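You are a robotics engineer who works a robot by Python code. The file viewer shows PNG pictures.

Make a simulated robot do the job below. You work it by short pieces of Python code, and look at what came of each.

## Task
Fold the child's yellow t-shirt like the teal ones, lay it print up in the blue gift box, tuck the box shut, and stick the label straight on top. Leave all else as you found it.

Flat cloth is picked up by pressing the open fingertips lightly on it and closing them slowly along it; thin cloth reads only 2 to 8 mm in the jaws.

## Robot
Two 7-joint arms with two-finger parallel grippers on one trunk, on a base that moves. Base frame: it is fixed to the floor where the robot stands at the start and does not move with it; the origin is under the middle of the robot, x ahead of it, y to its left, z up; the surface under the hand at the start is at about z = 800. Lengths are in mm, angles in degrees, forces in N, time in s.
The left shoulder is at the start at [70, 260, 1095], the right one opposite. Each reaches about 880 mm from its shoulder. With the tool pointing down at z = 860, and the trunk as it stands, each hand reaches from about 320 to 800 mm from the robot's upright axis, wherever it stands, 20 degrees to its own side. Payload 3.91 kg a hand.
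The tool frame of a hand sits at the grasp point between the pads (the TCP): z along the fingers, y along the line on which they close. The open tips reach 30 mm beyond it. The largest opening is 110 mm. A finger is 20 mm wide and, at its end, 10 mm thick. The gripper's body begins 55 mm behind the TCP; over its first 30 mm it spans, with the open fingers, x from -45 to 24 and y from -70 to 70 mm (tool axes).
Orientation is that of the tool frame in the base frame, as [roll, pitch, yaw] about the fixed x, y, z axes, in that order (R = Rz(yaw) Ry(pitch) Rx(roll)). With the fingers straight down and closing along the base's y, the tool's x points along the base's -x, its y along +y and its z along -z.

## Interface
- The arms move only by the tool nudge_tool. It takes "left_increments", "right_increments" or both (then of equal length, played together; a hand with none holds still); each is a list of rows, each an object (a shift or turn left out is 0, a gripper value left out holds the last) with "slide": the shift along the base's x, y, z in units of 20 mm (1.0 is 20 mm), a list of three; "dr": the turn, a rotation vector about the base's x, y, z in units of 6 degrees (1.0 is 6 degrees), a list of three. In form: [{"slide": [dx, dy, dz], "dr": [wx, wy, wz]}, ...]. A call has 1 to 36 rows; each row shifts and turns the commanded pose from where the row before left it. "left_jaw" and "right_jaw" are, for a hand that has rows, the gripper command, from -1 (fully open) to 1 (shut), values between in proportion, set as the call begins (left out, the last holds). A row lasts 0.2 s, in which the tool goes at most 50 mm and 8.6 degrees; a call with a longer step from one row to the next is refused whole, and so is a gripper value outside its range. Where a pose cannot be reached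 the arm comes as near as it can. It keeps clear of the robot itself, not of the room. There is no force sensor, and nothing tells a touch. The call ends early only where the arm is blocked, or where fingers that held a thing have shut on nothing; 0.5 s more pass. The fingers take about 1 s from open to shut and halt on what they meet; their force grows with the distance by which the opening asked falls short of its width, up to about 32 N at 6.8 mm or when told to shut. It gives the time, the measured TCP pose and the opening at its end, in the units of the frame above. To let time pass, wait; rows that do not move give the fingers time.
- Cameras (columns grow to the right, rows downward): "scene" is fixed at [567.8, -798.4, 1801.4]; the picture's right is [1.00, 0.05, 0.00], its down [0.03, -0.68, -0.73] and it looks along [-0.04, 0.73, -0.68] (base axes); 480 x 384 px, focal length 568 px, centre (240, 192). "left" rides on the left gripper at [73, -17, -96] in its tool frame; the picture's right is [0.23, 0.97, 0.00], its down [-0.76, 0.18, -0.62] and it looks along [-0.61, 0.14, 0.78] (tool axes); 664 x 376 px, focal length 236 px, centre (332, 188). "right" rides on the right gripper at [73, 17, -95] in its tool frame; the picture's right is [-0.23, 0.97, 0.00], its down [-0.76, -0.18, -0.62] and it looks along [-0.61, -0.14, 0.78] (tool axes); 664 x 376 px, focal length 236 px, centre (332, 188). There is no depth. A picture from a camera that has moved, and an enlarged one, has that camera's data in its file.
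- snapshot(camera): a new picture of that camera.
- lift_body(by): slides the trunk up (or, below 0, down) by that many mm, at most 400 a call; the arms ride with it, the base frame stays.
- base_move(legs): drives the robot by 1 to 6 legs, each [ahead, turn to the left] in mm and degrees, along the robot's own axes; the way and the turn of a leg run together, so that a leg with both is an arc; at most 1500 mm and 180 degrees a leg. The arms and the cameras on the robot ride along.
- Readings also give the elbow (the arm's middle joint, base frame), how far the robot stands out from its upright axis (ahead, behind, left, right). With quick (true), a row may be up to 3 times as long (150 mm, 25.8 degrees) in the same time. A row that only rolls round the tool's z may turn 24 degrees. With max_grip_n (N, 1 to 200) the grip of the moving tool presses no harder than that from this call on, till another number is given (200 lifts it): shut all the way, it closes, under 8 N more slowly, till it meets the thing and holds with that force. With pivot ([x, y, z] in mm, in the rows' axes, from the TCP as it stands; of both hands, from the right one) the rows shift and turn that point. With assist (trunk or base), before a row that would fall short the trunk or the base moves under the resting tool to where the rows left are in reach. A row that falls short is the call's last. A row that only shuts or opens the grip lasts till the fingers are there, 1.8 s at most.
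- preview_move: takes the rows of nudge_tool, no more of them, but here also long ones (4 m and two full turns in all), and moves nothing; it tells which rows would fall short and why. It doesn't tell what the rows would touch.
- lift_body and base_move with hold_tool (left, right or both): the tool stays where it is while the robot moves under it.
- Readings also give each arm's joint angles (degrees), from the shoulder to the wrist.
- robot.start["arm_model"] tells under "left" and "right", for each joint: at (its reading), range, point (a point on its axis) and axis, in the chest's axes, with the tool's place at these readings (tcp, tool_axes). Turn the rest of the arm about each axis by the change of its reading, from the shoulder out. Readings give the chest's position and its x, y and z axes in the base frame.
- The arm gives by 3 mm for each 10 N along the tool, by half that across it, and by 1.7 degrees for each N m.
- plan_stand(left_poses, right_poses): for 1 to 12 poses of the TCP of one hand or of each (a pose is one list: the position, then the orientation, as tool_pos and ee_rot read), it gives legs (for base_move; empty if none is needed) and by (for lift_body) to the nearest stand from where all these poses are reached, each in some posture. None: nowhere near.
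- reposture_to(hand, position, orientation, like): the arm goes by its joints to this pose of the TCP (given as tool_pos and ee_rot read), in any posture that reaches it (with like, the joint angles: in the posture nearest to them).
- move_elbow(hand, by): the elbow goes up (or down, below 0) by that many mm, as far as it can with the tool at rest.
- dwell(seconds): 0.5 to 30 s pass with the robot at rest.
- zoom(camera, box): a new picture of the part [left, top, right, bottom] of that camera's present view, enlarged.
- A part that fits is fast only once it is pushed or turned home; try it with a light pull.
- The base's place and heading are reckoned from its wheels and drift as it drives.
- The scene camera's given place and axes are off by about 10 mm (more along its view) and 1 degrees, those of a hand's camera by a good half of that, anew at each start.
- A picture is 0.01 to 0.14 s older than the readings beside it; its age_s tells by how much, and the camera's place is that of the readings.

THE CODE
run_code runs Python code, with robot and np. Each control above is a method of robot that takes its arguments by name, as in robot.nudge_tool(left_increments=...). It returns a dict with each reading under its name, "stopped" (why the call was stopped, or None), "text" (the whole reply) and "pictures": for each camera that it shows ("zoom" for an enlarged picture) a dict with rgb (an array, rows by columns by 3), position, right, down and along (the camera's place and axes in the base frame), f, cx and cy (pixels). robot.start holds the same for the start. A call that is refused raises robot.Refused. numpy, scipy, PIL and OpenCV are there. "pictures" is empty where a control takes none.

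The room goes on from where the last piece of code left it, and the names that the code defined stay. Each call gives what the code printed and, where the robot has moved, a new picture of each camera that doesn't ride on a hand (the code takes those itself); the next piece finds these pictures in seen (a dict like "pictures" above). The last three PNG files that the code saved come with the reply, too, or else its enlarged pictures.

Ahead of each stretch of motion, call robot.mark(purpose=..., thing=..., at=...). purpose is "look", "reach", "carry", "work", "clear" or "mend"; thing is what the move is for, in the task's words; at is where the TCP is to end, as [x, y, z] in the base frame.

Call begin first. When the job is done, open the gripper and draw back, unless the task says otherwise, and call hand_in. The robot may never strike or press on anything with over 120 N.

Request:
begin()

```text
The code runs in /workdir/runs/start0.
time: 0.0
left_tool_pos: [336.4, 487.0, 982.7]
left_ee_rot: [-180.0, 0.0, -180.0]
left_finger_gap: 110.0
left_joint angles: [-3.4, 125.3, 3.7, 128.3, -66.0, 26.6, 136.3]
left_elbow: [114.0, 568.0, 1313.0]
right_tool_pos: [454.9, 41.2, 934.0]
right_ee_rot: [180.0, -0.1, 180.0]
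right_finger_gap: 110.0
right_joint angles: [133.1, -12.9, -129.1, 99.4, -34.7, 34.3, -155.5]
right_elbow: [349.0, -152.0, 1329.0]
trunk travel left (down, up): [-605.0, 335.0]
robot x, y, heading: [-3.1, 1.1, 0.0]
stands out: [510.0, 280.0, 650.0, 330.0]
chest position: [0.1, 0.3, 1094.6]
chest axes: [[1.0, 0.0, -0.0001], [0.0, 1.0, -0.0003], [0.0001, 0.0003, 1.0]]
at 0 s; pictures: scene
```

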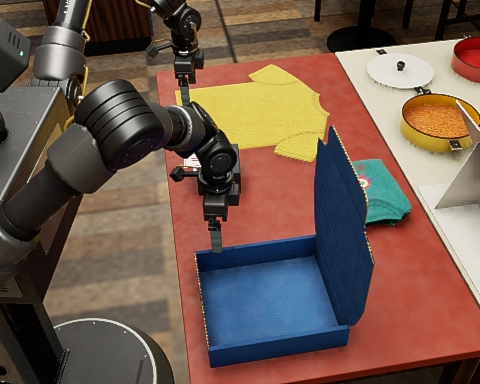

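```python
from PIL import Image
import json
print(robot.start.keys())
print(robot.start['text'] if 'text' in robot.start else '')
def save(p,name,scale=1):
    im=Image.fromarray(np.asarray(p['rgb']).astype(np.uint8))
    if scale!=1: im=im.resize((int(im.width*scale),int(im.height*scale)),Image.LANCZOS)
    im.save(name)
P={}
for c in ['left','right','scene']:
    r=robot.snapshot(camera=c)
    p=r['pictures'][c]; P[c]=p
    print(c,{k:v for k,v in p.items() if k!='rgb'})
    save(p,c+'.png',2 if c!='scene' else 2.5)
print(robot.start['arm_model'])
```

```text
dict_keys(['stopped', 'text', 'time', 'left_tool_pos', 'left_ee_rot', 'left_finger_gap', 'left_joint angles', 'left_elbow', 'right_tool_pos', 'right_ee_rot', 'right_finger_gap', 'right_joint angles', 'right_elbow', 'trunk travel left (down, up)', 'robot x, y, heading', 'stands out', 'chest position', 'chest axes', 'pictures', 'arm_model'])
time: 0.0
left_tool_pos: [336.4, 487.0, 982.7]
left_ee_rot: [-180.0, 0.0, -180.0]
left_finger_gap: 110.0
left_joint angles: [-3.4, 125.3, 3.7, 128.3, -66.0, 26.6, 136.3]
left_elbow: [114.0, 568.0, 1313.0]
right_tool_pos: [454.9, 41.2, 934.0]
right_ee_rot: [180.0, -0.1, 180.0]
right_finger_gap: 110.0
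right_joint angles: [133.1, -12.9, -129.1, 99.4, -34.7, 34.3, -155.5]
right_elbow: [349.0, -152.0, 1329.0]
trunk travel left (down, up): [-605.0, 335.0]
robot x, y, heading: [-3.1, 1.1, 0.0]
stands out: [510.0, 280.0, 650.0, 330.0]
chest position: [0.1, 0.3, 1094.6]
chest axes: [[1.0, 0.0, -0.0001], [0.0, 1.0, -0.0003], [0.0001, 0.0003, 1.0]]
left {'position': array([ 264.1,  468.7, 1078.8]), 'right': array([-2.281e-01,  9.736e-01, -4.000e-04]), 'down': array([0.7611, 0.1786, 0.6235]), 'along': array([ 0.6071,  0.1419, -0.7818]), 'f': 236.1, 'cx': 332.0, 'cy': 188.0, 'age_s': 0.053}
right {'position': array([ 383. ,   59.1, 1030.2]), 'right': array([2.259e-01, 9.742e-01, 1.000e-04]), 'down': array([ 0.7623, -0.1768,  0.6227]), 'along': array([ 0.6066, -0.1406, -0.7824]), 'f': 236.1, 'cx': 332.0, 'cy': 188.0, 'age_s': 0.032}
scene {'position': array([ 567.8, -798.4, 1801.4]), 'right': array([0.9988, 0.0498, 0.    ]), 'down': array([ 0.0339, -0.6811, -0.7314]), 'along': array([-0.0364,  0.7305, -0.6819]), 'f': 567.7, 'cx': 240.0, 'cy': 192.0, 'age_s': 0.045}
{'left': {'at': [-3.42, 125.27, 3.7, 128.31, -66.03, 26.62, 136.34], 'range': [[-66.0, 170.0], [-23.0, 147.0], [-147.0, 147.0], [2.0, 144.0], [-84.0, 84.0], [-115.0, 115.0], [-172.0, 172.0]], 'point': [[69.9, 187.5, 0.1], [69.9, 259.9, 0.2], [73.8, 352.5, 65.6], [113.9, 567.6, 218.1], [310.9, 462.5, 147.8], [336.1, 486.5, 78.5], [336.1, 486.5, 23.5]], 'axis': [[0.0, -1.0, -0.0003], [0.9982, 0.0, -0.0596], [-0.0344, -0.8163, -0.5766], [0.0159, 0.5765, -0.817], [-0.6464, -0.6174, -0.4482], [-0.6906, 0.7233, -0.0003], [-0.0003, 0.0001, 1.0]], 'slides': [False, False, False, False, False, False, False], 'tcp': [336.2, 486.5, -111.5], 'tool_axes': [[-1.0, -0.0002, -0.0003], [-0.0002, 1.0, -0.0001], [0.0003, -0.0001, -1.0]]},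 'right': {'at': [133.05, -12.86, -129.14, 99.37, -34.7, 34.27, -155.54], 'range': [[-66.0, 170.0], [-23.0, 147.0], [-147.0, 147.0], [2.0, 144.0], [-84.0, 84.0], [-115.0, 115.0], [-172.0, 172.0]], 'point': [[69.9, -188.1, 0.0], [69.9, -260.4, 0.0], [150.7, -235.2, 75.6], [348.9, -152.8, 234.0], [415.1, 22.6, 93.7], [454.8, 40.7, 29.6], [454.7, 40.7, -25.4]], 'axis': [[0.0, -1.0, -0.0003], [0.6828, 0.0002, -0.7306], [0.7123, 0.2224, 0.6657], [-0.6322, 0.6152, 0.4709], [0.7524, 0.3425, 0.5626], [-0.4145, 0.91, 0.0003], [-0.0006, 0.0001, -1.0]], 'slides': [False, False, False, False, False, False, False], 'tcp': [454.6, 40.7, -160.4], 'tool_axes': [[-1.0, -0.0006, 0.0006], [-0.0006, 1.0, 0.0001], [-0.0006, 0.0001, -1.0]]}}
at 0 s; pictures: left.png, right.png, scene.png
```

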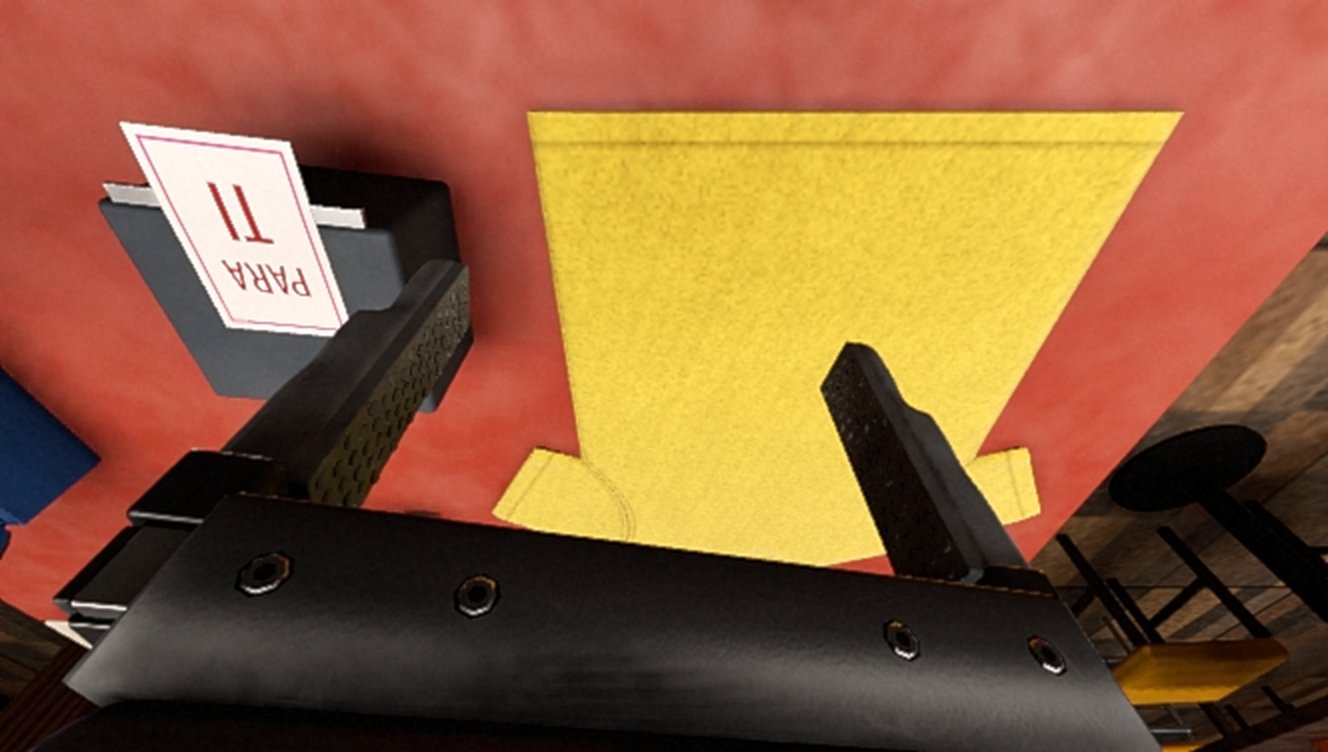

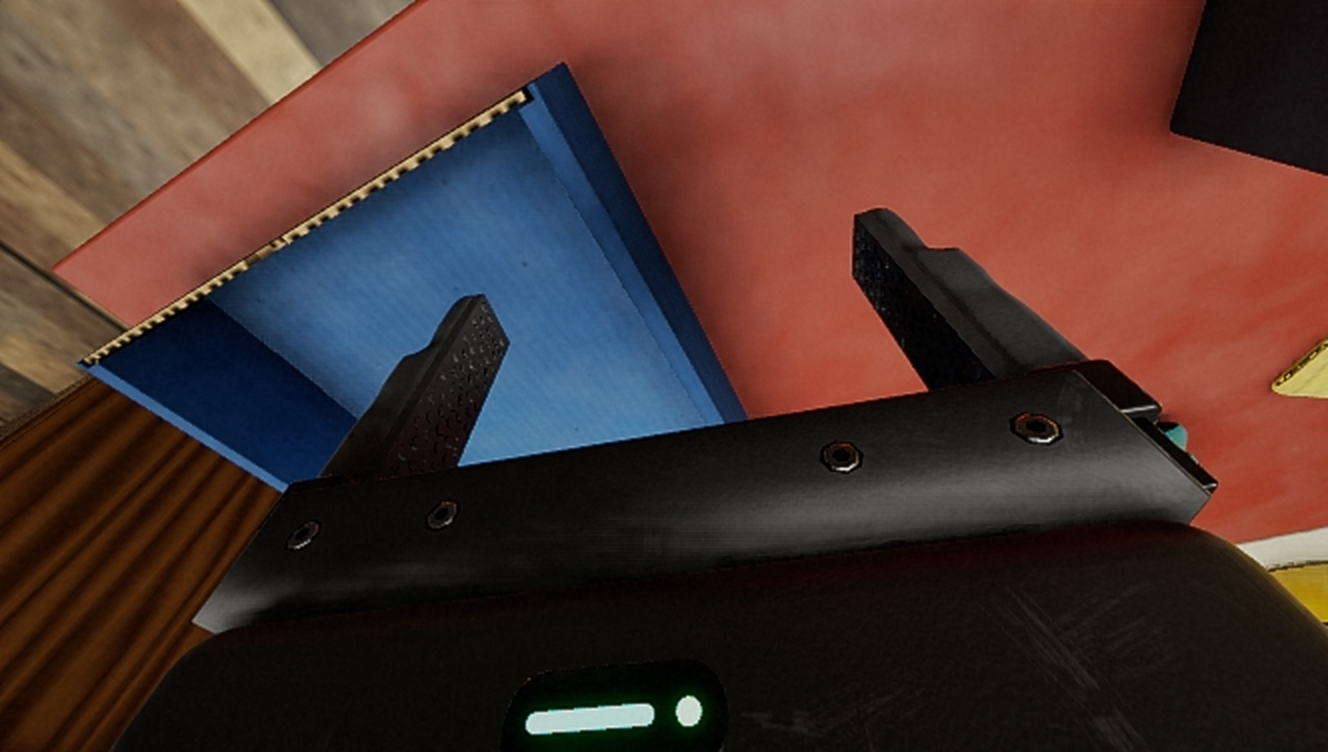

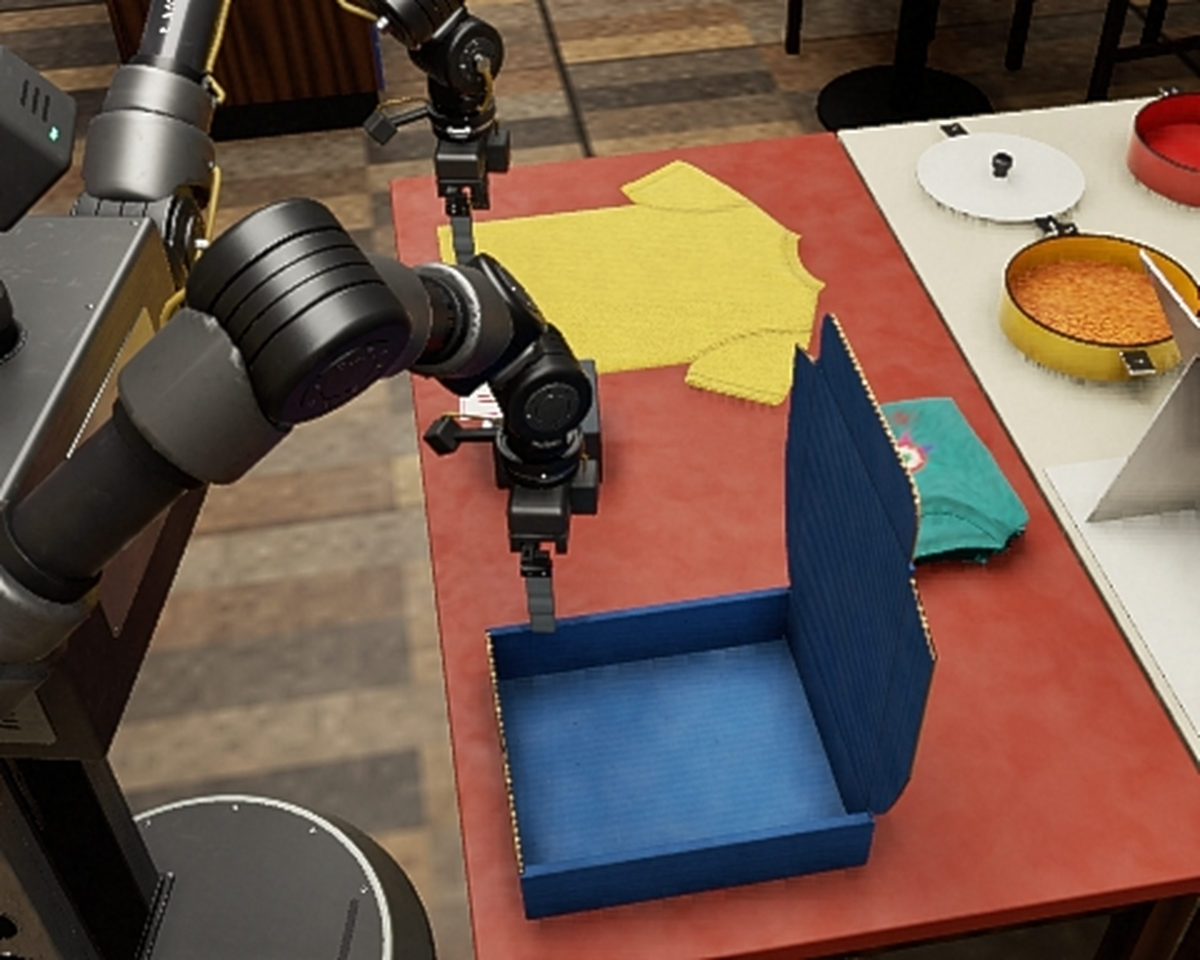

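```python
Z={}
def zoom(cam,box,name,scale=1):
    r=robot.zoom(camera=cam,box=box)
    p=r['pictures']['zoom']; Z[name]=p
    save(p,name+'.png',scale)
    print(name,p['rgb'].shape,{k:v for k,v in p.items() if k!='rgb'})
    return p
zoom('scene',[335,140,435,240],'teal',2)
zoom('scene',[180,110,400,384],'box',2)
zoom('scene',[160,50,350,190],'shirt',2)
```

```text
teal (384, 480, 3) {'position': array([ 567.8, -798.4, 1801.4]), 'right': array([0.9988, 0.0498, 0.    ]), 'down': array([ 0.0339, -0.6811, -0.7314]), 'along': array([-0.0364,  0.7305, -0.6819]), 'f': 2179.9, 'cx': -316.8, 'cy': 199.7, 'age_s': 0.045}
box (384, 480, 3) {'position': array([ 567.8, -798.4, 1801.4]), 'right': array([0.9988, 0.0498, 0.    ]), 'down': array([ 0.0339, -0.6811, -0.7314]), 'along': array([-0.0364,  0.7305, -0.6819]), 'f': 795.6, 'cx': 169.9, 'cy': 114.9, 'age_s': 0.045}
shirt (384, 480, 3) {'position': array([ 567.8, -798.4, 1801.4]), 'right': array([0.9988, 0.0498, 0.    ]), 'down': array([ 0.0339, -0.6811, -0.7314]), 'along': array([-0.0364,  0.7305, -0.6819]), 'f': 1434.2, 'cx': 202.1, 'cy': 373.9, 'age_s': 0.045}
at 0 s; pictures: teal.png, box.png, shirt.png
```

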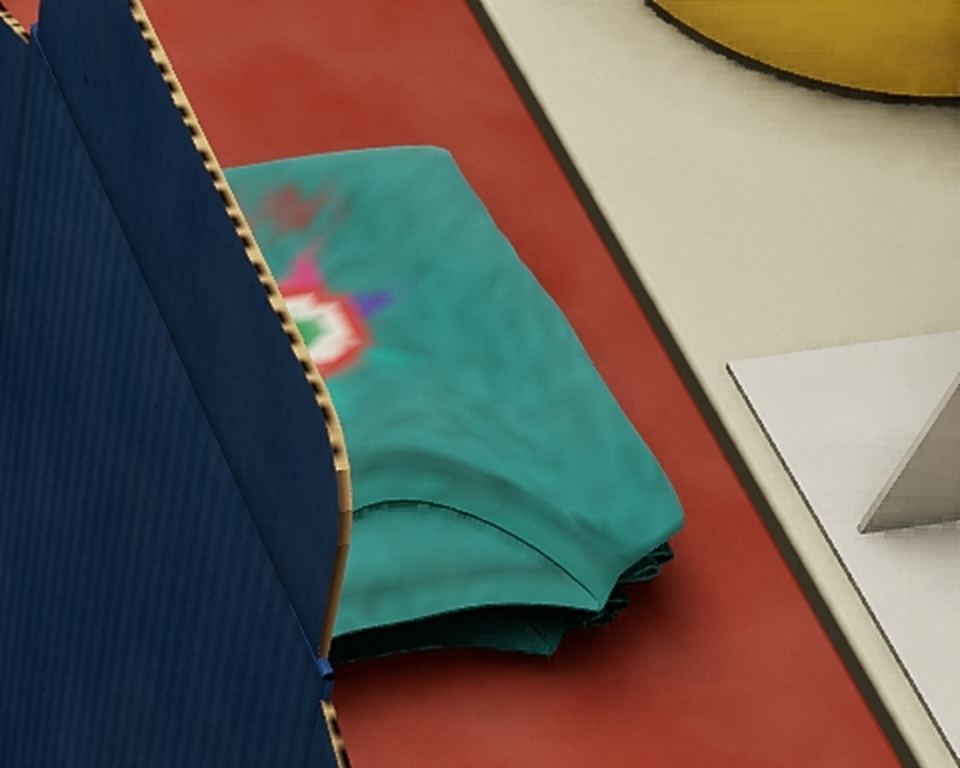

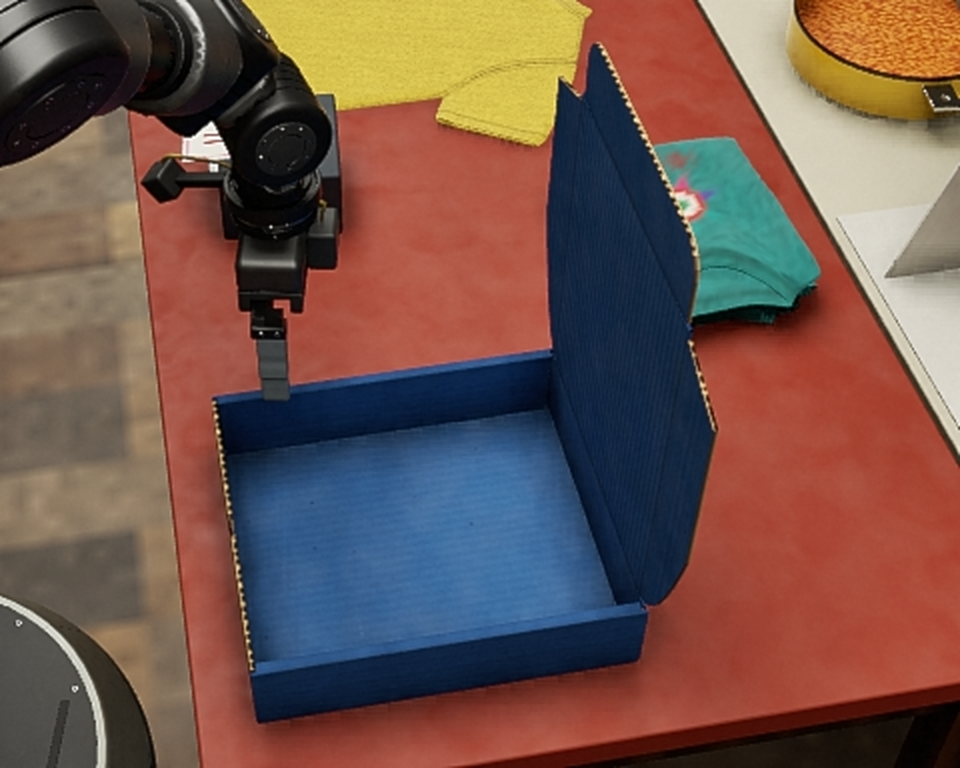

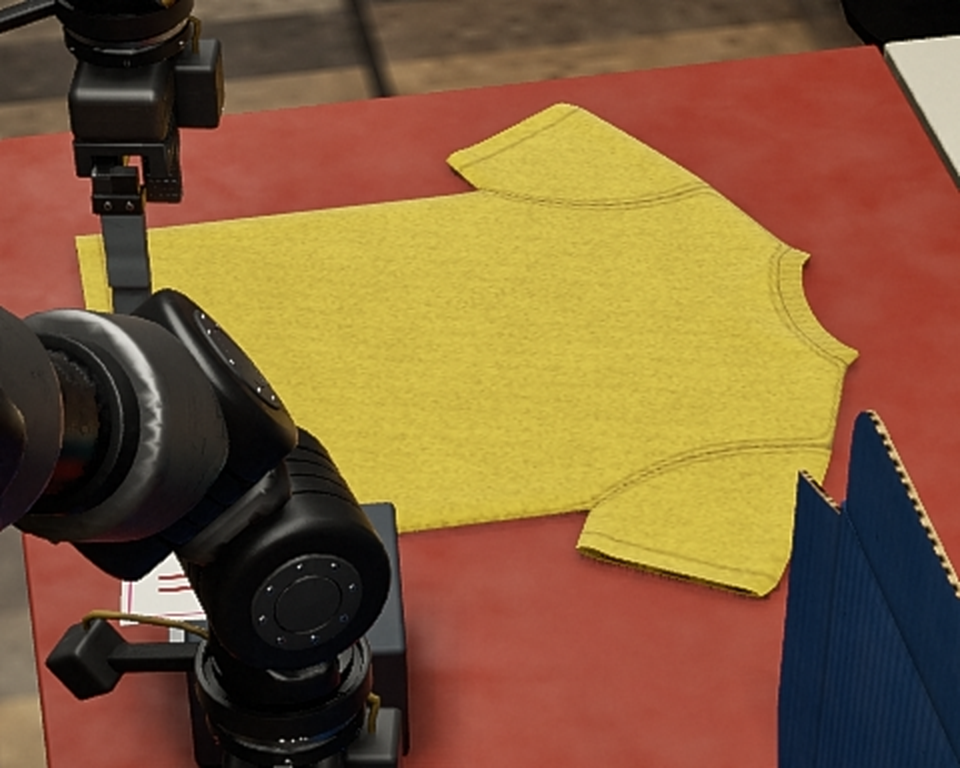

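```python
def ray(p,u,v):
    d=np.array(p['along'])+np.array(p['right'])*(u-p['cx'])/p['f']+np.array(p['down'])*(v-p['cy'])/p['f']
    return np.array(p['position'],float),d/np.linalg.norm(d)
def onz(p,u,v,z=800,s=1):
    o,d=ray(p,u/s,v/s); return o+d*(z-o[2])/d[2]
def proj(p,X,s=1):
    d=np.array(X,float)-np.array(p['position']); z=d@np.array(p['along'])
    return np.array([p['cx']+p['f']*(d@np.array(p['right']))/z,p['cy']+p['f']*(d@np.array(p['down']))/z])*s
def tri(*obs):
    A=np.zeros((3,3));b=np.zeros(3)
    for p,u,v,s in obs:
        o,d=ray(p,u/s,v/s);M=np.eye(3)-np.outer(d,d);A+=M;b+=M@o
    X=np.linalg.solve(A,b)
    res=[np.linalg.norm(np.cross(X-ray(p,u/s,v/s)[0],ray(p,u/s,v/s)[1])) for p,u,v,s in obs]
    return X.round(1),np.round(res,1)
np.set_printoptions(suppress=True,precision=1,linewidth=150)
S=Z['shirt']
for n,(u,v) in dict(hemL=(76,237),armpitL=(480,190),slvL1=(447,160),slvL2=(567,103),shL=(710,185),neckL=(808,255),neckR=(858,354),shR=(832,447),slvR2=(768,596),slvR1=(577,549),armpitR=(590,510),sideR=(400,531)).items():
    print(n,onz(S,u,v,802,2))
L=P['left']
for n,(u,v) in dict(hemR=(528,111),hemL=(1184,112),slvR1=(537,447),slvR2=(492,514),armpitR=(580,457),armpitL=(968,461),slvL1=(1028,447),slvL2=(1041,513)).items():
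    print('L',n,onz(L,u,v,802,2))
print('tri hemL',tri((S,76,237,2),(L,1184,112,2)))
print('tri slvR1',tri((S,577,549,2),(L,537,447,2)))
print('tri slvL1',tri((S,447,160,2),(L,1028,447,2)))
print('tri slvR2',tri((S,768,596,2),(L,492,514,2)))
T=Z['teal']
for z in (800,820,830):
  print(z,[onz(T,u,v,z,2) for u,v in [(226,168),(445,147),(684,525),(600,610),(335,635),(555,655)]])
B=Z['box'];R_=P['right']
print('box top far-front',tri((B,214,398,2),(R_,530,88,2)),tri((B,214,398,2),(R_,565,63,2)))
print('box top near-front',tri((B,250,672,2),(R_,80,364,2)))
for n,(u,v) in dict(nearfrontbot=(258,723),nearbackbot=(640,658),farbackin=(548,408),farfrontin=(228,455)).items(): print(n,onz(B,u,v,801,2))
for n,(u,v) in dict(tl=(391,181),tr=(836,131),bl=(477,958),br=(1199,875)).items(): print(n,onz(P['scene'],u,v,800,2.5))
print('table corner R',onz(R_,53,268,800,2),onz(R_,415,0,800,2))
```

```text
hemL [283.9 734.4 802. ]
armpitL [537.1 802.1 802. ]
slvL1 [514.4 837.4 802. ]
slvL2 [592.3 913.5 802. ]
shL [685.5 815.5 802. ]
neckL [744.6 736.9 802. ]
neckR [768.8 631.4 802. ]
shR [747.8 538.1 802. ]
slvR2 [705.3 402.5 802. ]
slvR1 [601.7 437.7 802. ]
armpitR [608.8 472.7 802. ]
sideR [503.3 448.7 802. ]
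L hemR [324.2 410.3 802. ]
L hemL [247.1 741.4 802. ]
L slvR1 [579.1 431.2 802. ]
L slvR2 [685.5 394.6 802. ]
L armpitR [583.3 468.4 802. ]
L armpitL [510.9 799.6 802. ]
L slvL1 [483.5 838.4 802. ]
L slvL2 [561.4 915.8 802. ]
tri hemL (array([256.8, 803.5, 748.9]), array([15., 15.]))
tri slvR1 (array([596.6, 433.9, 796.4]), array([8.5, 8.5]))
tri slvL1 (array([512.2, 887.2, 768.6]), array([2.6, 2.6]))
tri slvR2 (array([701.1, 396.2, 799.3]), array([7.3, 7.3]))
800 [array([815. , 410.7, 800. ]), array([894.6, 426.4, 800. ]), array([947.3, 235.7, 800. ]), array([913.8, 195.3, 800. ]), array([827.8, 179.9, 800. ]), array([896.5, 174.5, 800. ])]
820 [array([810. , 386.6, 820. ]), array([888.1, 402. , 820. ]), array([939.8, 215.1, 820. ]), array([906.9, 175.4, 820. ]), array([822.6, 160.3, 820. ]), array([889.9, 155.1, 820. ])]
830 [array([807.6, 374.5, 830. ]), array([884.8, 389.7, 830. ]), array([936. , 204.7, 830. ]), array([903.5, 165.5, 830. ]), array([820. , 150.6, 830. ]), array([886.6, 145.3, 830. ])]
box top far-front (array([411.6,  15.2, 853.7]), array([17.1, 17.1])) (array([409. ,  26.2, 841.1]), array([17.7, 17.7]))
box top near-front (array([ 464.3, -227.9,  858. ]), array([15., 15.]))
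nearfrontbot [ 482.8 -229.4  801. ]
nearbackbot [ 751.3 -164.7  801. ]
farbackin [696.3  67.  801. ]
farfrontin [438.2   4.8 801. ]
tl [206.1 845.9 800. ]
tr [ 809.8 1009.3  800. ]
bl [ 447.5 -262.5  800. ]
br [1014.  -162.9  800. ]
table corner R [ 417.8 -279.6  800. ] [361.5 -33.4 800. ]
at 0 s; pictures: none, as the robot has not moved
```

```python
zoom('scene',[300,118,390,218],'lidtop',2)
zoom('scene',[305,240,390,350],'lidbot',2)
zoom('scene',[180,240,270,380],'front',2)
```

```text
lidtop (384, 480, 3) {'position': array([ 567.8, -798.4, 1801.4]), 'right': array([1., 0., 0.]), 'down': array([ 0. , -0.7, -0.7]), 'along': array([-0. ,  0.7, -0.7]), 'f': 2179.9, 'cx': -163.2, 'cy': 284.2, 'age_s': 0.045}
lidbot (384, 480, 3) {'position': array([ 567.8, -798.4, 1801.4]), 'right': array([1., 0., 0.]), 'down': array([ 0. , -0.7, -0.7]), 'along': array([-0. ,  0.7, -0.7]), 'f': 1981.8, 'cx': -135.3, 'cy': -167.6, 'age_s': 0.045}
front (384, 480, 3) {'position': array([ 567.8, -798.4, 1801.4]), 'right': array([1., 0., 0.]), 'down': array([ 0. , -0.7, -0.7]), 'along': array([-0. ,  0.7, -0.7]), 'f': 1557.1, 'cx': 281.1, 'cy': -131.7, 'age_s': 0.045}
at 0 s; pictures: lidtop.png, lidbot.png, front.png
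```

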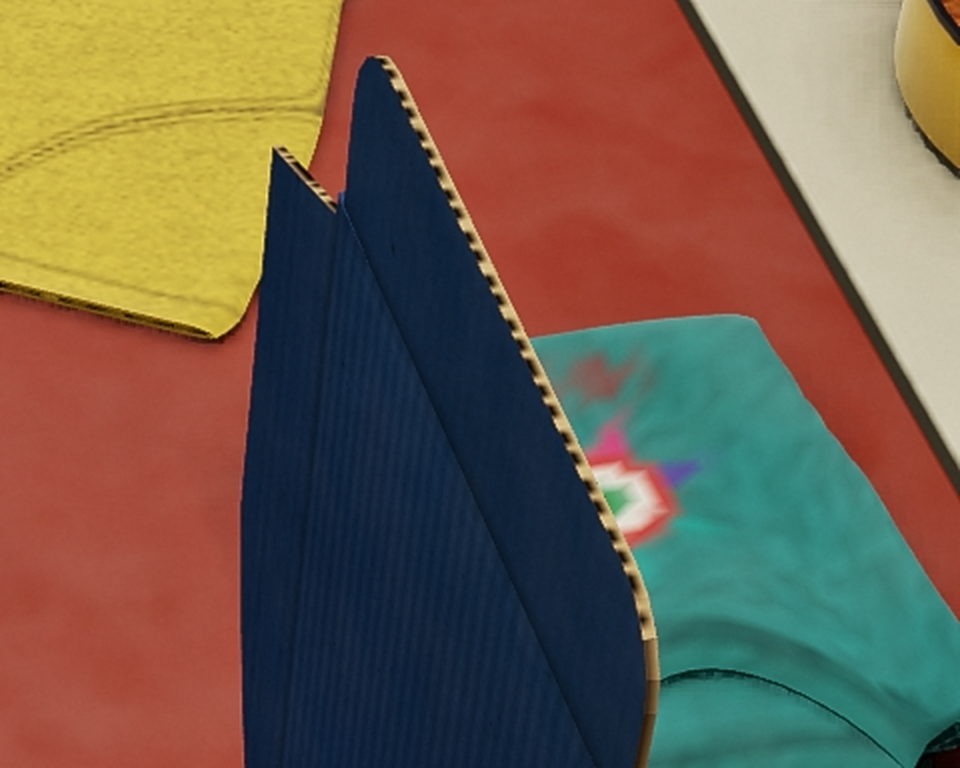

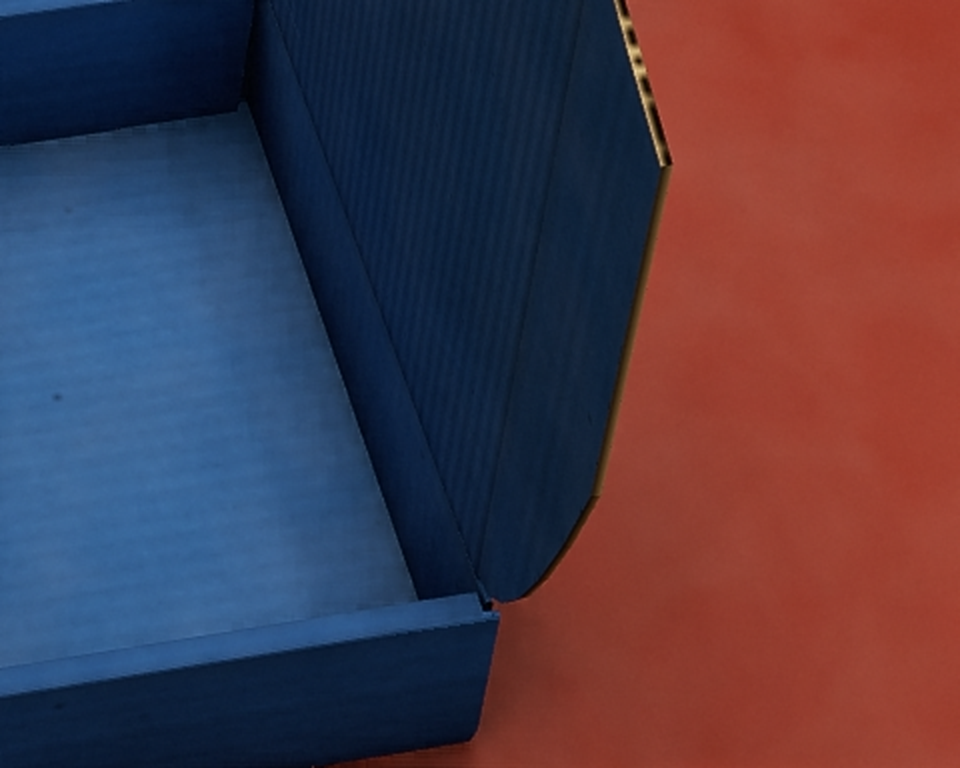

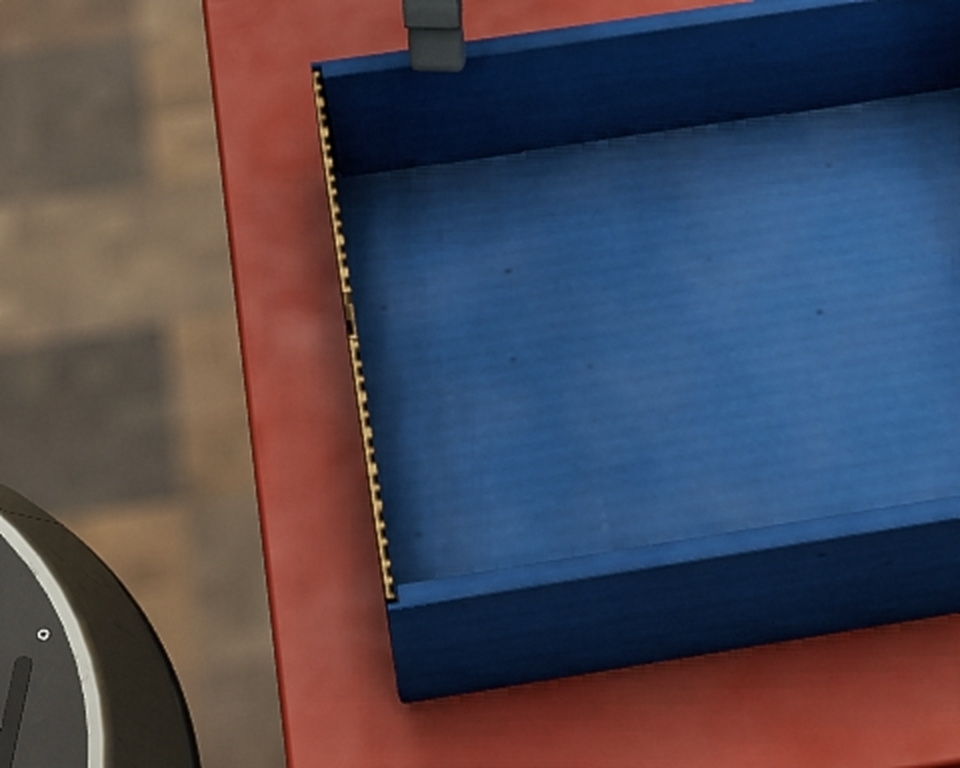

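```python
zoom('left',[30,40,250,220],'Llabel',1.5)
zoom('left',[190,110,450,260],'Lfing',2)
zoom('right',[200,80,480,230],'Rfing',2)
```

```text
Llabel (376, 664, 3) {'position': array([ 264.1,  468.7, 1078.8]), 'right': array([-0.2,  1. , -0. ]), 'down': array([0.8, 0.2, 0.6]), 'along': array([ 0.6,  0.1, -0.8]), 'f': 493.1, 'cx': 693.5, 'cy': 309.2, 'age_s': 0.053}
Lfing (376, 664, 3) {'position': array([ 264.1,  468.7, 1078.8]), 'right': array([-0.2,  1. , -0. ]), 'down': array([0.8, 0.2, 0.6]), 'along': array([ 0.6,  0.1, -0.8]), 'f': 591.8, 'cx': 362.1, 'cy': 195.5, 'age_s': 0.053}
Rfing (376, 664, 3) {'position': array([ 383. ,   59.1, 1030.2]), 'right': array([0.2, 1. , 0. ]), 'down': array([ 0.8, -0.2,  0.6]), 'along': array([ 0.6, -0.1, -0.8]), 'f': 559.8, 'cx': 313.0, 'cy': 266.3, 'age_s': 0.032}
at 0 s; pictures: Llabel.png, Lfing.png, Rfing.png
```

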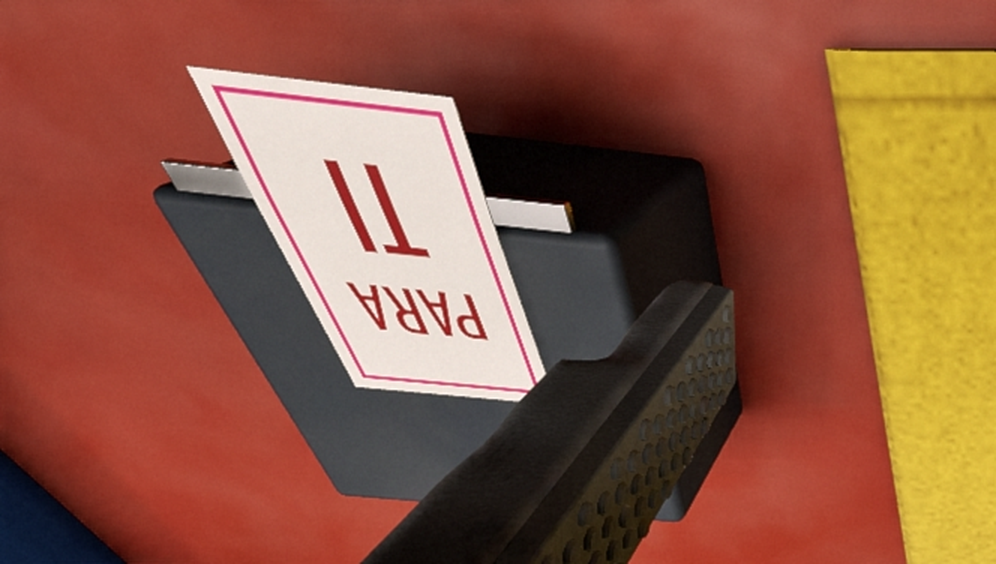

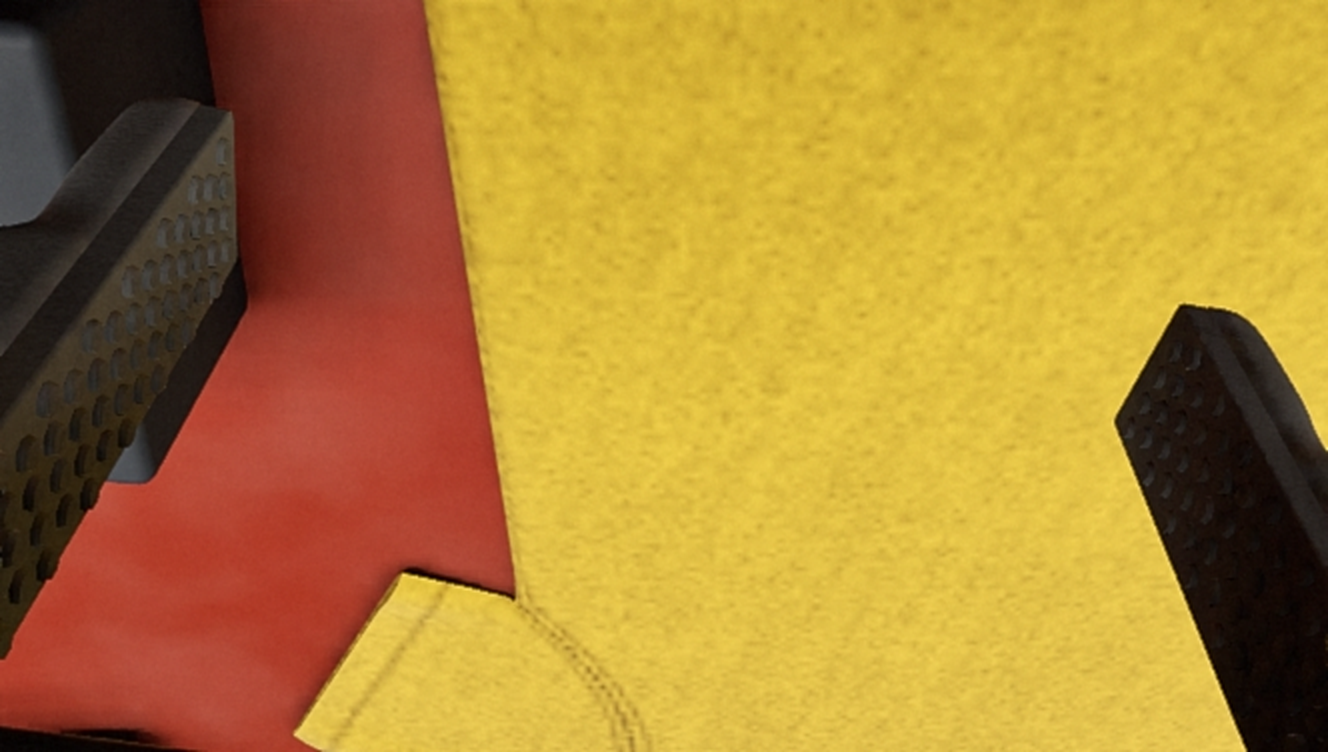

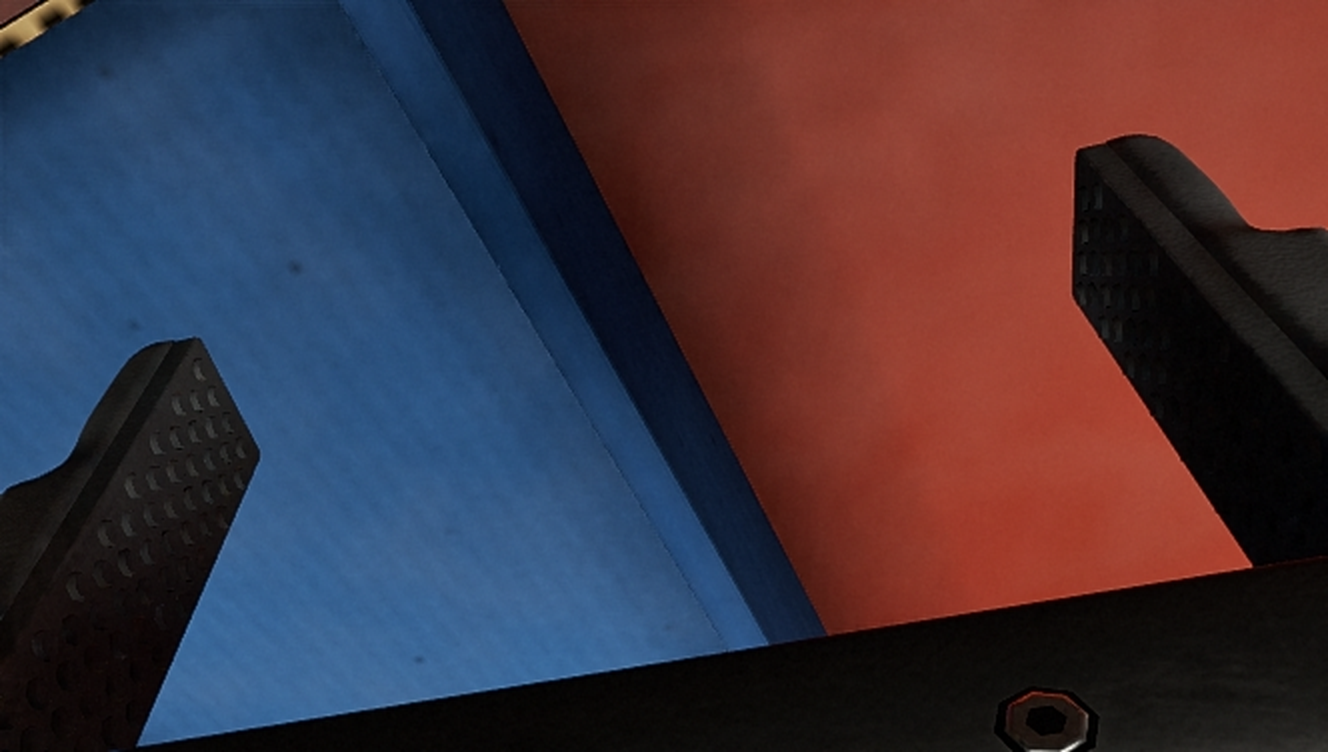

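```python
zoom('scene',[355,175,425,235],'teal2',2)
zoom('scene',[0,200,230,384],'base',2)
zoom('right',[20,10,330,200],'Rbox',2)
```

```text
teal2 (384, 480, 3) {'position': array([ 567.8, -798.4, 1801.4]), 'right': array([1., 0., 0.]), 'down': array([ 0. , -0.7, -0.7]), 'along': array([-0. ,  0.7, -0.7]), 'f': 3633.2, 'cx': -720.0, 'cy': 108.8, 'age_s': 0.045}
base (384, 480, 3) {'position': array([ 567.8, -798.4, 1801.4]), 'right': array([1., 0., 0.]), 'down': array([ 0. , -0.7, -0.7]), 'along': array([-0. ,  0.7, -0.7]), 'f': 1184.8, 'cx': 500.9, 'cy': -16.7, 'age_s': 0.045}
Rbox (376, 664, 3) {'position': array([ 383. ,   59.1, 1030.2]), 'right': array([0.2, 1. , 0. ]), 'down': array([ 0.8, -0.2,  0.6]), 'along': array([ 0.6, -0.1, -0.8]), 'f': 467.2, 'cx': 642.7, 'cy': 352.3, 'age_s': 0.032}
at 0 s; pictures: teal2.png, base.png, Rbox.png
```

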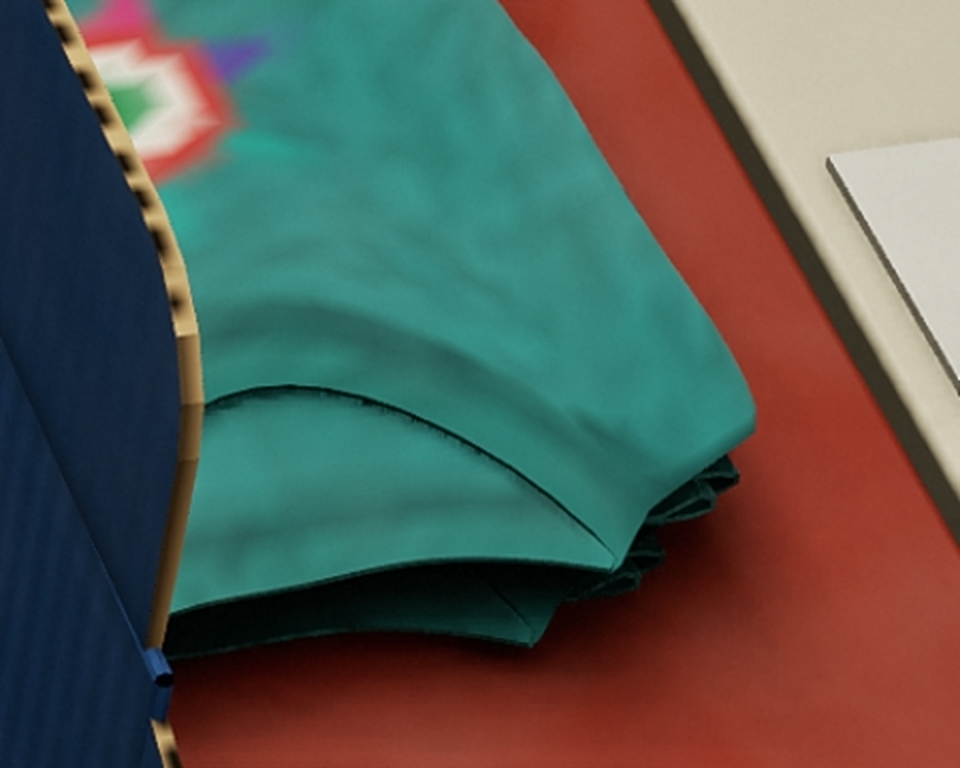

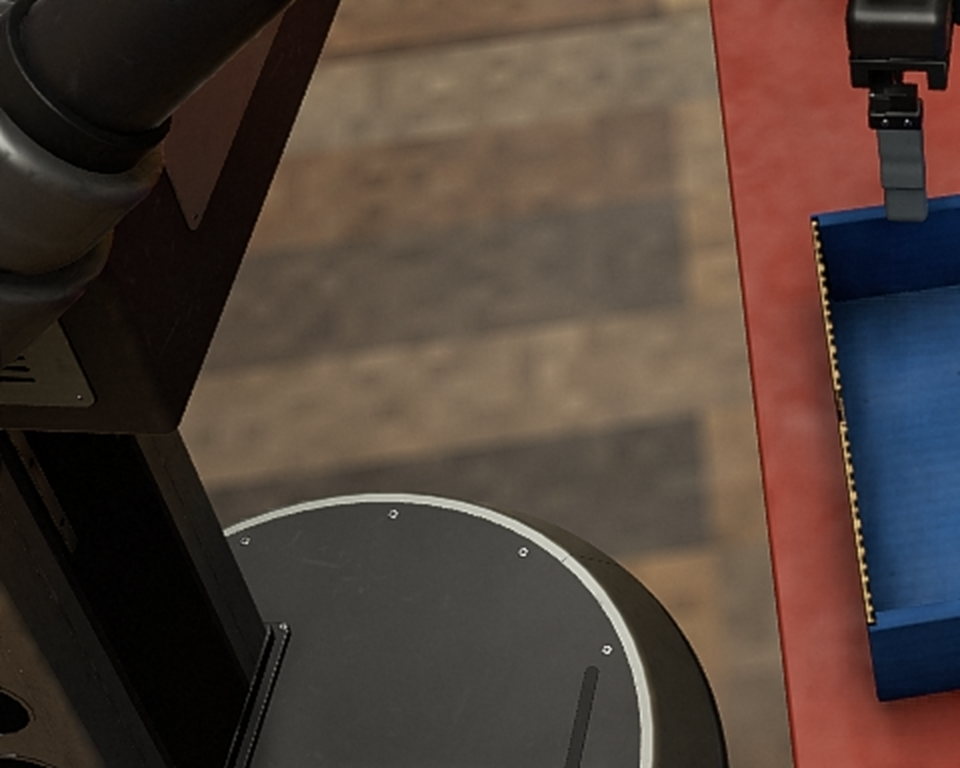

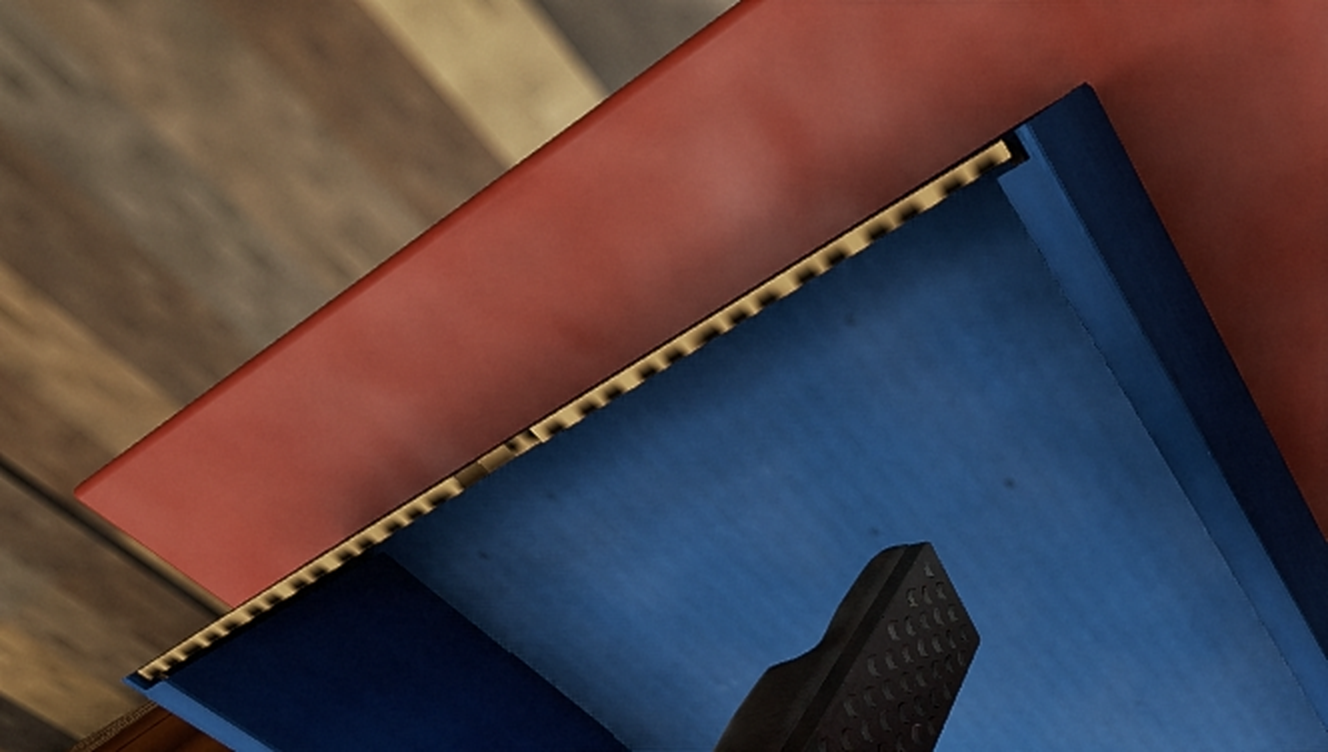

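```python
for uv in [(1009,483),(851,320),(874,532),(484,554),(385,552)]: print('R',uv,onz(Z['Rbox'],*uv,803,2))
for uv in [(294,268),(419,660),(669,628),(134,326)]: print('Rf',uv,onz(Z['Rfing'],*uv,803,2))
for uv in [(507,271),(384,308),(513,359),(589,366),(819,312),(828,165),(391,535),(709,259)]: print('S',uv,onz(Z['front'],*uv,803,2))
from scipy.spatial.transform import Rotation as Rot
def Rm(e): return Rot.from_euler('xyz',e,degrees=True).as_matrix()
st=robot.start
for h,zz in (('left','Lfing'),('right','Rfing')):
    p=np.array(st[h+'_tool_pos']);R=Rm(st[h+'_ee_rot'])
    print(h,[proj(Z[zz],p+R@np.array(q),2) for q in [(10,-55,30),(-10,-55,30),(10,55,30),(-10,55,30)]])
p=np.array(st['right_tool_pos']);R=Rm(st['right_ee_rot'])
print([proj(Z['front'],p+R@np.array(q),2) for q in [(10,-63,30),(-10,-63,30)]])
```

```text
R (1009, 483) [470.7 -35.4 803. ]
R (851, 320) [424.1 -54.8 803. ]
R (874, 532) [475.7 -76.8 803. ]
R (484, 554) [ 457.6 -184.8  803. ]
R (385, 552) [ 450.9 -210.8  803. ]
Rf (294, 268) [470.9 -35.7 803. ]
Rf (419, 660) [591.  -49.7 803. ]
Rf (669, 628) [594.9  22.3 803. ]
Rf (134, 326) [475.8 -76.6 803. ]
S (507, 271) [508.1 -40.7 803. ]
S (384, 308) [461.  -61.1 803. ]
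S (513, 359) [513.1 -82.7 803. ]
S (589, 366) [542.6 -84.5 803. ]
S (819, 312) [631.6 -54.5 803. ]
S (828, 165) [636.1  19.5 803. ]
S (391, 535) [ 472.9 -163.2  803. ]
S (709, 259) [588.1 -30.8 803. ]
left [array([274.1,  50.3]), array([274.6, 204.9]), array([1185.4,  244.9]), array([1116.2,  369.5])]
right [array([189.9, 390.9]), array([255.2, 509.2]), array([1054.1,  208. ]), array([1053.1,  354.6])]
[array([340.9,  60.8]), array([393.3,  62.9])]
at 0 s; pictures: none, as the robot has not moved
```

```python
from scipy.optimize import least_squares
CAL={'scene':np.zeros(6),'left':np.zeros(6),'right':np.zeros(6)}
for k,v in Z.items(): v['cam']='left' if k[0]=='L' else 'right' if k[0]=='R' else 'scene'; v['stand']=0
for k,v in P.items(): v['cam']=k; v['stand']=0
def corr(p,cal=None):
    c=(cal or CAL)[p['cam']]
    R=np.array([p['right'],p['down'],p['along']]).T
    U,_,Vt=np.linalg.svd(R);R=U@Vt
    R2=R@Rot.from_rotvec(np.radians(c[3:])).as_matrix()
    q=dict(p);q.update(position=np.array(p['position'])+R@c[:3],right=R2[:,0],down=R2[:,1],along=R2[:,2]);return q
# observations: (name,picture,u,v,scale)
OBS=[];FIX={};ZP={}
def tp(h,q,st=st): return np.array(st[h+'_tool_pos'])+Rm(st[h+'_ee_rot'])@np.array(q,float)
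for n,q,uv in [('a',(10,-55,30),(232,112)),('b',(10,55,30),(1184,304)),('c',(-10,55,30),(1115,421))]:
    FIX['lf'+n]=tp('left',q);OBS.append(('lf'+n,Z['Lfing'],*uv,2))
for n,q,uv in [('a',(10,-55,30),(199,337)),('b',(-10,-55,30),(260,457)),('c',(10,55,30),(1076,151)),('d',(-10,55,30),(1073,296))]:
    FIX['rf'+n]=tp('right',q);OBS.append(('rf'+n,Z['Rfing'],*uv,2))
FIX['rtip']=tp('right',(0,-62,30));OBS.append(('rtip',Z['front'],438,70,2))
for n,a,b in [('s1',('Rbox',1009,483),(507,271)),('s2',('Rbox',851,320),(384,308)),('s3',('Rbox',874,532),(513,359)),('s4',('Rfing',419,660),(819,312)),('s5',('Rfing',669,628),(828,165))]:
    OBS+= [(n,Z[a[0]],a[1],a[2],2),(n,Z['front'],*b,2)];ZP[n]=3
OBS+=[('bff',Z['Rbox'],1015,128,2),('bff',Z['front'],312,63,2),('bnf',Z['Rbox'],124,679,2),('bnf',Z['front'],387,609,2)]
for n,a,b in [('hemL',(76,237),(1184,112)),('slvL1',(447,160),(1028,447)),('armL',(480,190),(968,461))]:
    OBS+=[(n,Z['shirt'],*a,2),(n,P['left'],*b,2)];ZP[n]=3
for n,a,b in [('slvR1',(579,547),(402,572)),('armR',(590,510),(517,598)),('slvR2',(764,594),(294,735))]:
    OBS+=[(n,Z['shirt'],*a,2),(n,Z['Lfing'],*b,2)];ZP[n]=4
OBS+=[('lab',Z['shirt'],120,624,2),('lab',Z['Llabel'],187,66,1.5)]
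def bundle(verbose=True):
    global CAL,PTS,ZT
    names=sorted({o[0] for o in OBS}-set(FIX))
    X0=[]
    for n in names:
        ob=[(corr(o[1]),o[2],o[3],o[4]) for o in OBS if o[0]==n]
        X0.append(onz(ob[0][0],ob[0][1],ob[0][2],802,ob[0][3]) if n in ZP else tri(*ob)[0])
    def un(x):
        return {'scene':x[:6],'left':x[6:12],'right':x[12:18]},x[18],dict(zip(names,x[19:].reshape(-1,3)))
    def f(x):
        cal,zt,pts=un(x);r=[]
        for n,p,u,v,s in OBS:
            X=FIX[n] if n in FIX else pts[n];q=corr(p,cal)
            d=np.linalg.norm(X-q['position']);sig=np.hypot(2.0,(0.7 if n in FIX else 0.4)*p['f']*s/d)
            r+=list((proj(q,X,s)-[u,v])/sig)
        r+=list(cal['scene']/[10,10,18,1,1,1])+list(cal['left']/[5,5,7,.6,.6,.6])+list(cal['right']/[5,5,7,.6,.6,.6])+[(zt-800)/ZSIG]
        r+=[(pts[n][2]-zt-ZP[n])/1.0 for n in names if n in ZP]
        return np.array(r)
    x0=np.r_[CAL['scene'],CAL['left'],CAL['right'],800,np.ravel(X0)]
    s=least_squares(f,x0);CAL,ZT,PTS=un(s.x)
    cov=np.linalg.inv(s.jac.T@s.jac)
    print('cost',s.cost,'zt',ZT,'+-',cov[18,18]**.5)
    for k in CAL: print(k,CAL[k].round(2).tolist())
    if verbose:
        for i,o in enumerate(OBS): print(o[0],o[1]['cam'],s.fun[2*i:2*i+2],end='; ')
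        print();print(PTS)
ZSIG=5
bundle()
```

```text
cost 10.653146801236465 zt 800.1741406939067 +- 1.4420047480695817
scene [1.34, -7.97, 4.45, -0.28, -1.32, 0.59]
left [2.64, -8.39, 4.77, -0.38, -0.21, 0.17]
right [-2.32, 5.38, 1.5, -0.56, 0.25, 0.05]
lfa left [ 0.6 -0.4]; lfb left [-0.  -0.6]; lfc left [-0.4  0.6]; rfa right [-0.4 -0. ]; rfb right [0.5 0.6]; rfc right [-0.3 -0.9]; rfd right [-0.4  0.5]; rtip scene [ 0.2 -0.8]; s1 right [ 0.1 -0.1]; s1 scene [0.1 0.1]; s2 right [-0. -0.]; s2 scene [ 0. -0.]; s3 right [ 0.1 -0. ]; s3 scene [-0.1  0.1]; s4 right [0.2 0.2]; s4 scene [-0.3  0.3]; s5 right [0.2 0.1]; s5 scene [-0.2  0.4]; bff right [0.1 0.1]; bff scene [-0.3  0. ]; bnf right [-0.2 -0.2]; bnf scene [ 0.5 -0.1]; hemL scene [-0.2 -0.2]; hemL left [-0.1  0.1]; slvL1 scene [-0.1  0.1]; slvL1 left [0.  0.2]; armL scene [0.6 0.9]; armL left [ 0.7 -0.5]; slvR1 scene [-0.3  0.6]; slvR1 left [0.2 0.3]; armR scene [-0.2 -1.3]; armR left [-0.6  0.1]; slvR2 scene [ 0.1 -0.3]; slvR2 left [-0.1 -0.2]; lab scene [ 0.1 -0. ]; lab left [-0. -0.]; 
{'armL': array([500.6, 790.1, 803.7]), 'armR': array([573.9, 469.8, 803.1]), 'bff': array([399.4,  11.5, 866.7]), 'bnf': array([ 454. , -227.7,  864. ]), 'hemL': array([246.6, 733.5, 803.1]), 'lab': array([341.5, 280.7, 873.8]), 's1': array([478.7, -39.3, 803.3]), 's2': array([431.6, -58.9, 803.1]), 's3': array([484. , -81.1, 803.3]), 's4': array([601.9, -54.1, 803.3]), 's5': array([605.7,  19.2, 803.3]), 'slvL1': array([476.6, 828.4, 803.1]), 'slvR1': array([568.2, 432. , 804.3]), 'slvR2': array([668.5, 397.1, 804.2])}
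at 0 s; pictures: none, as the robot has not moved
```

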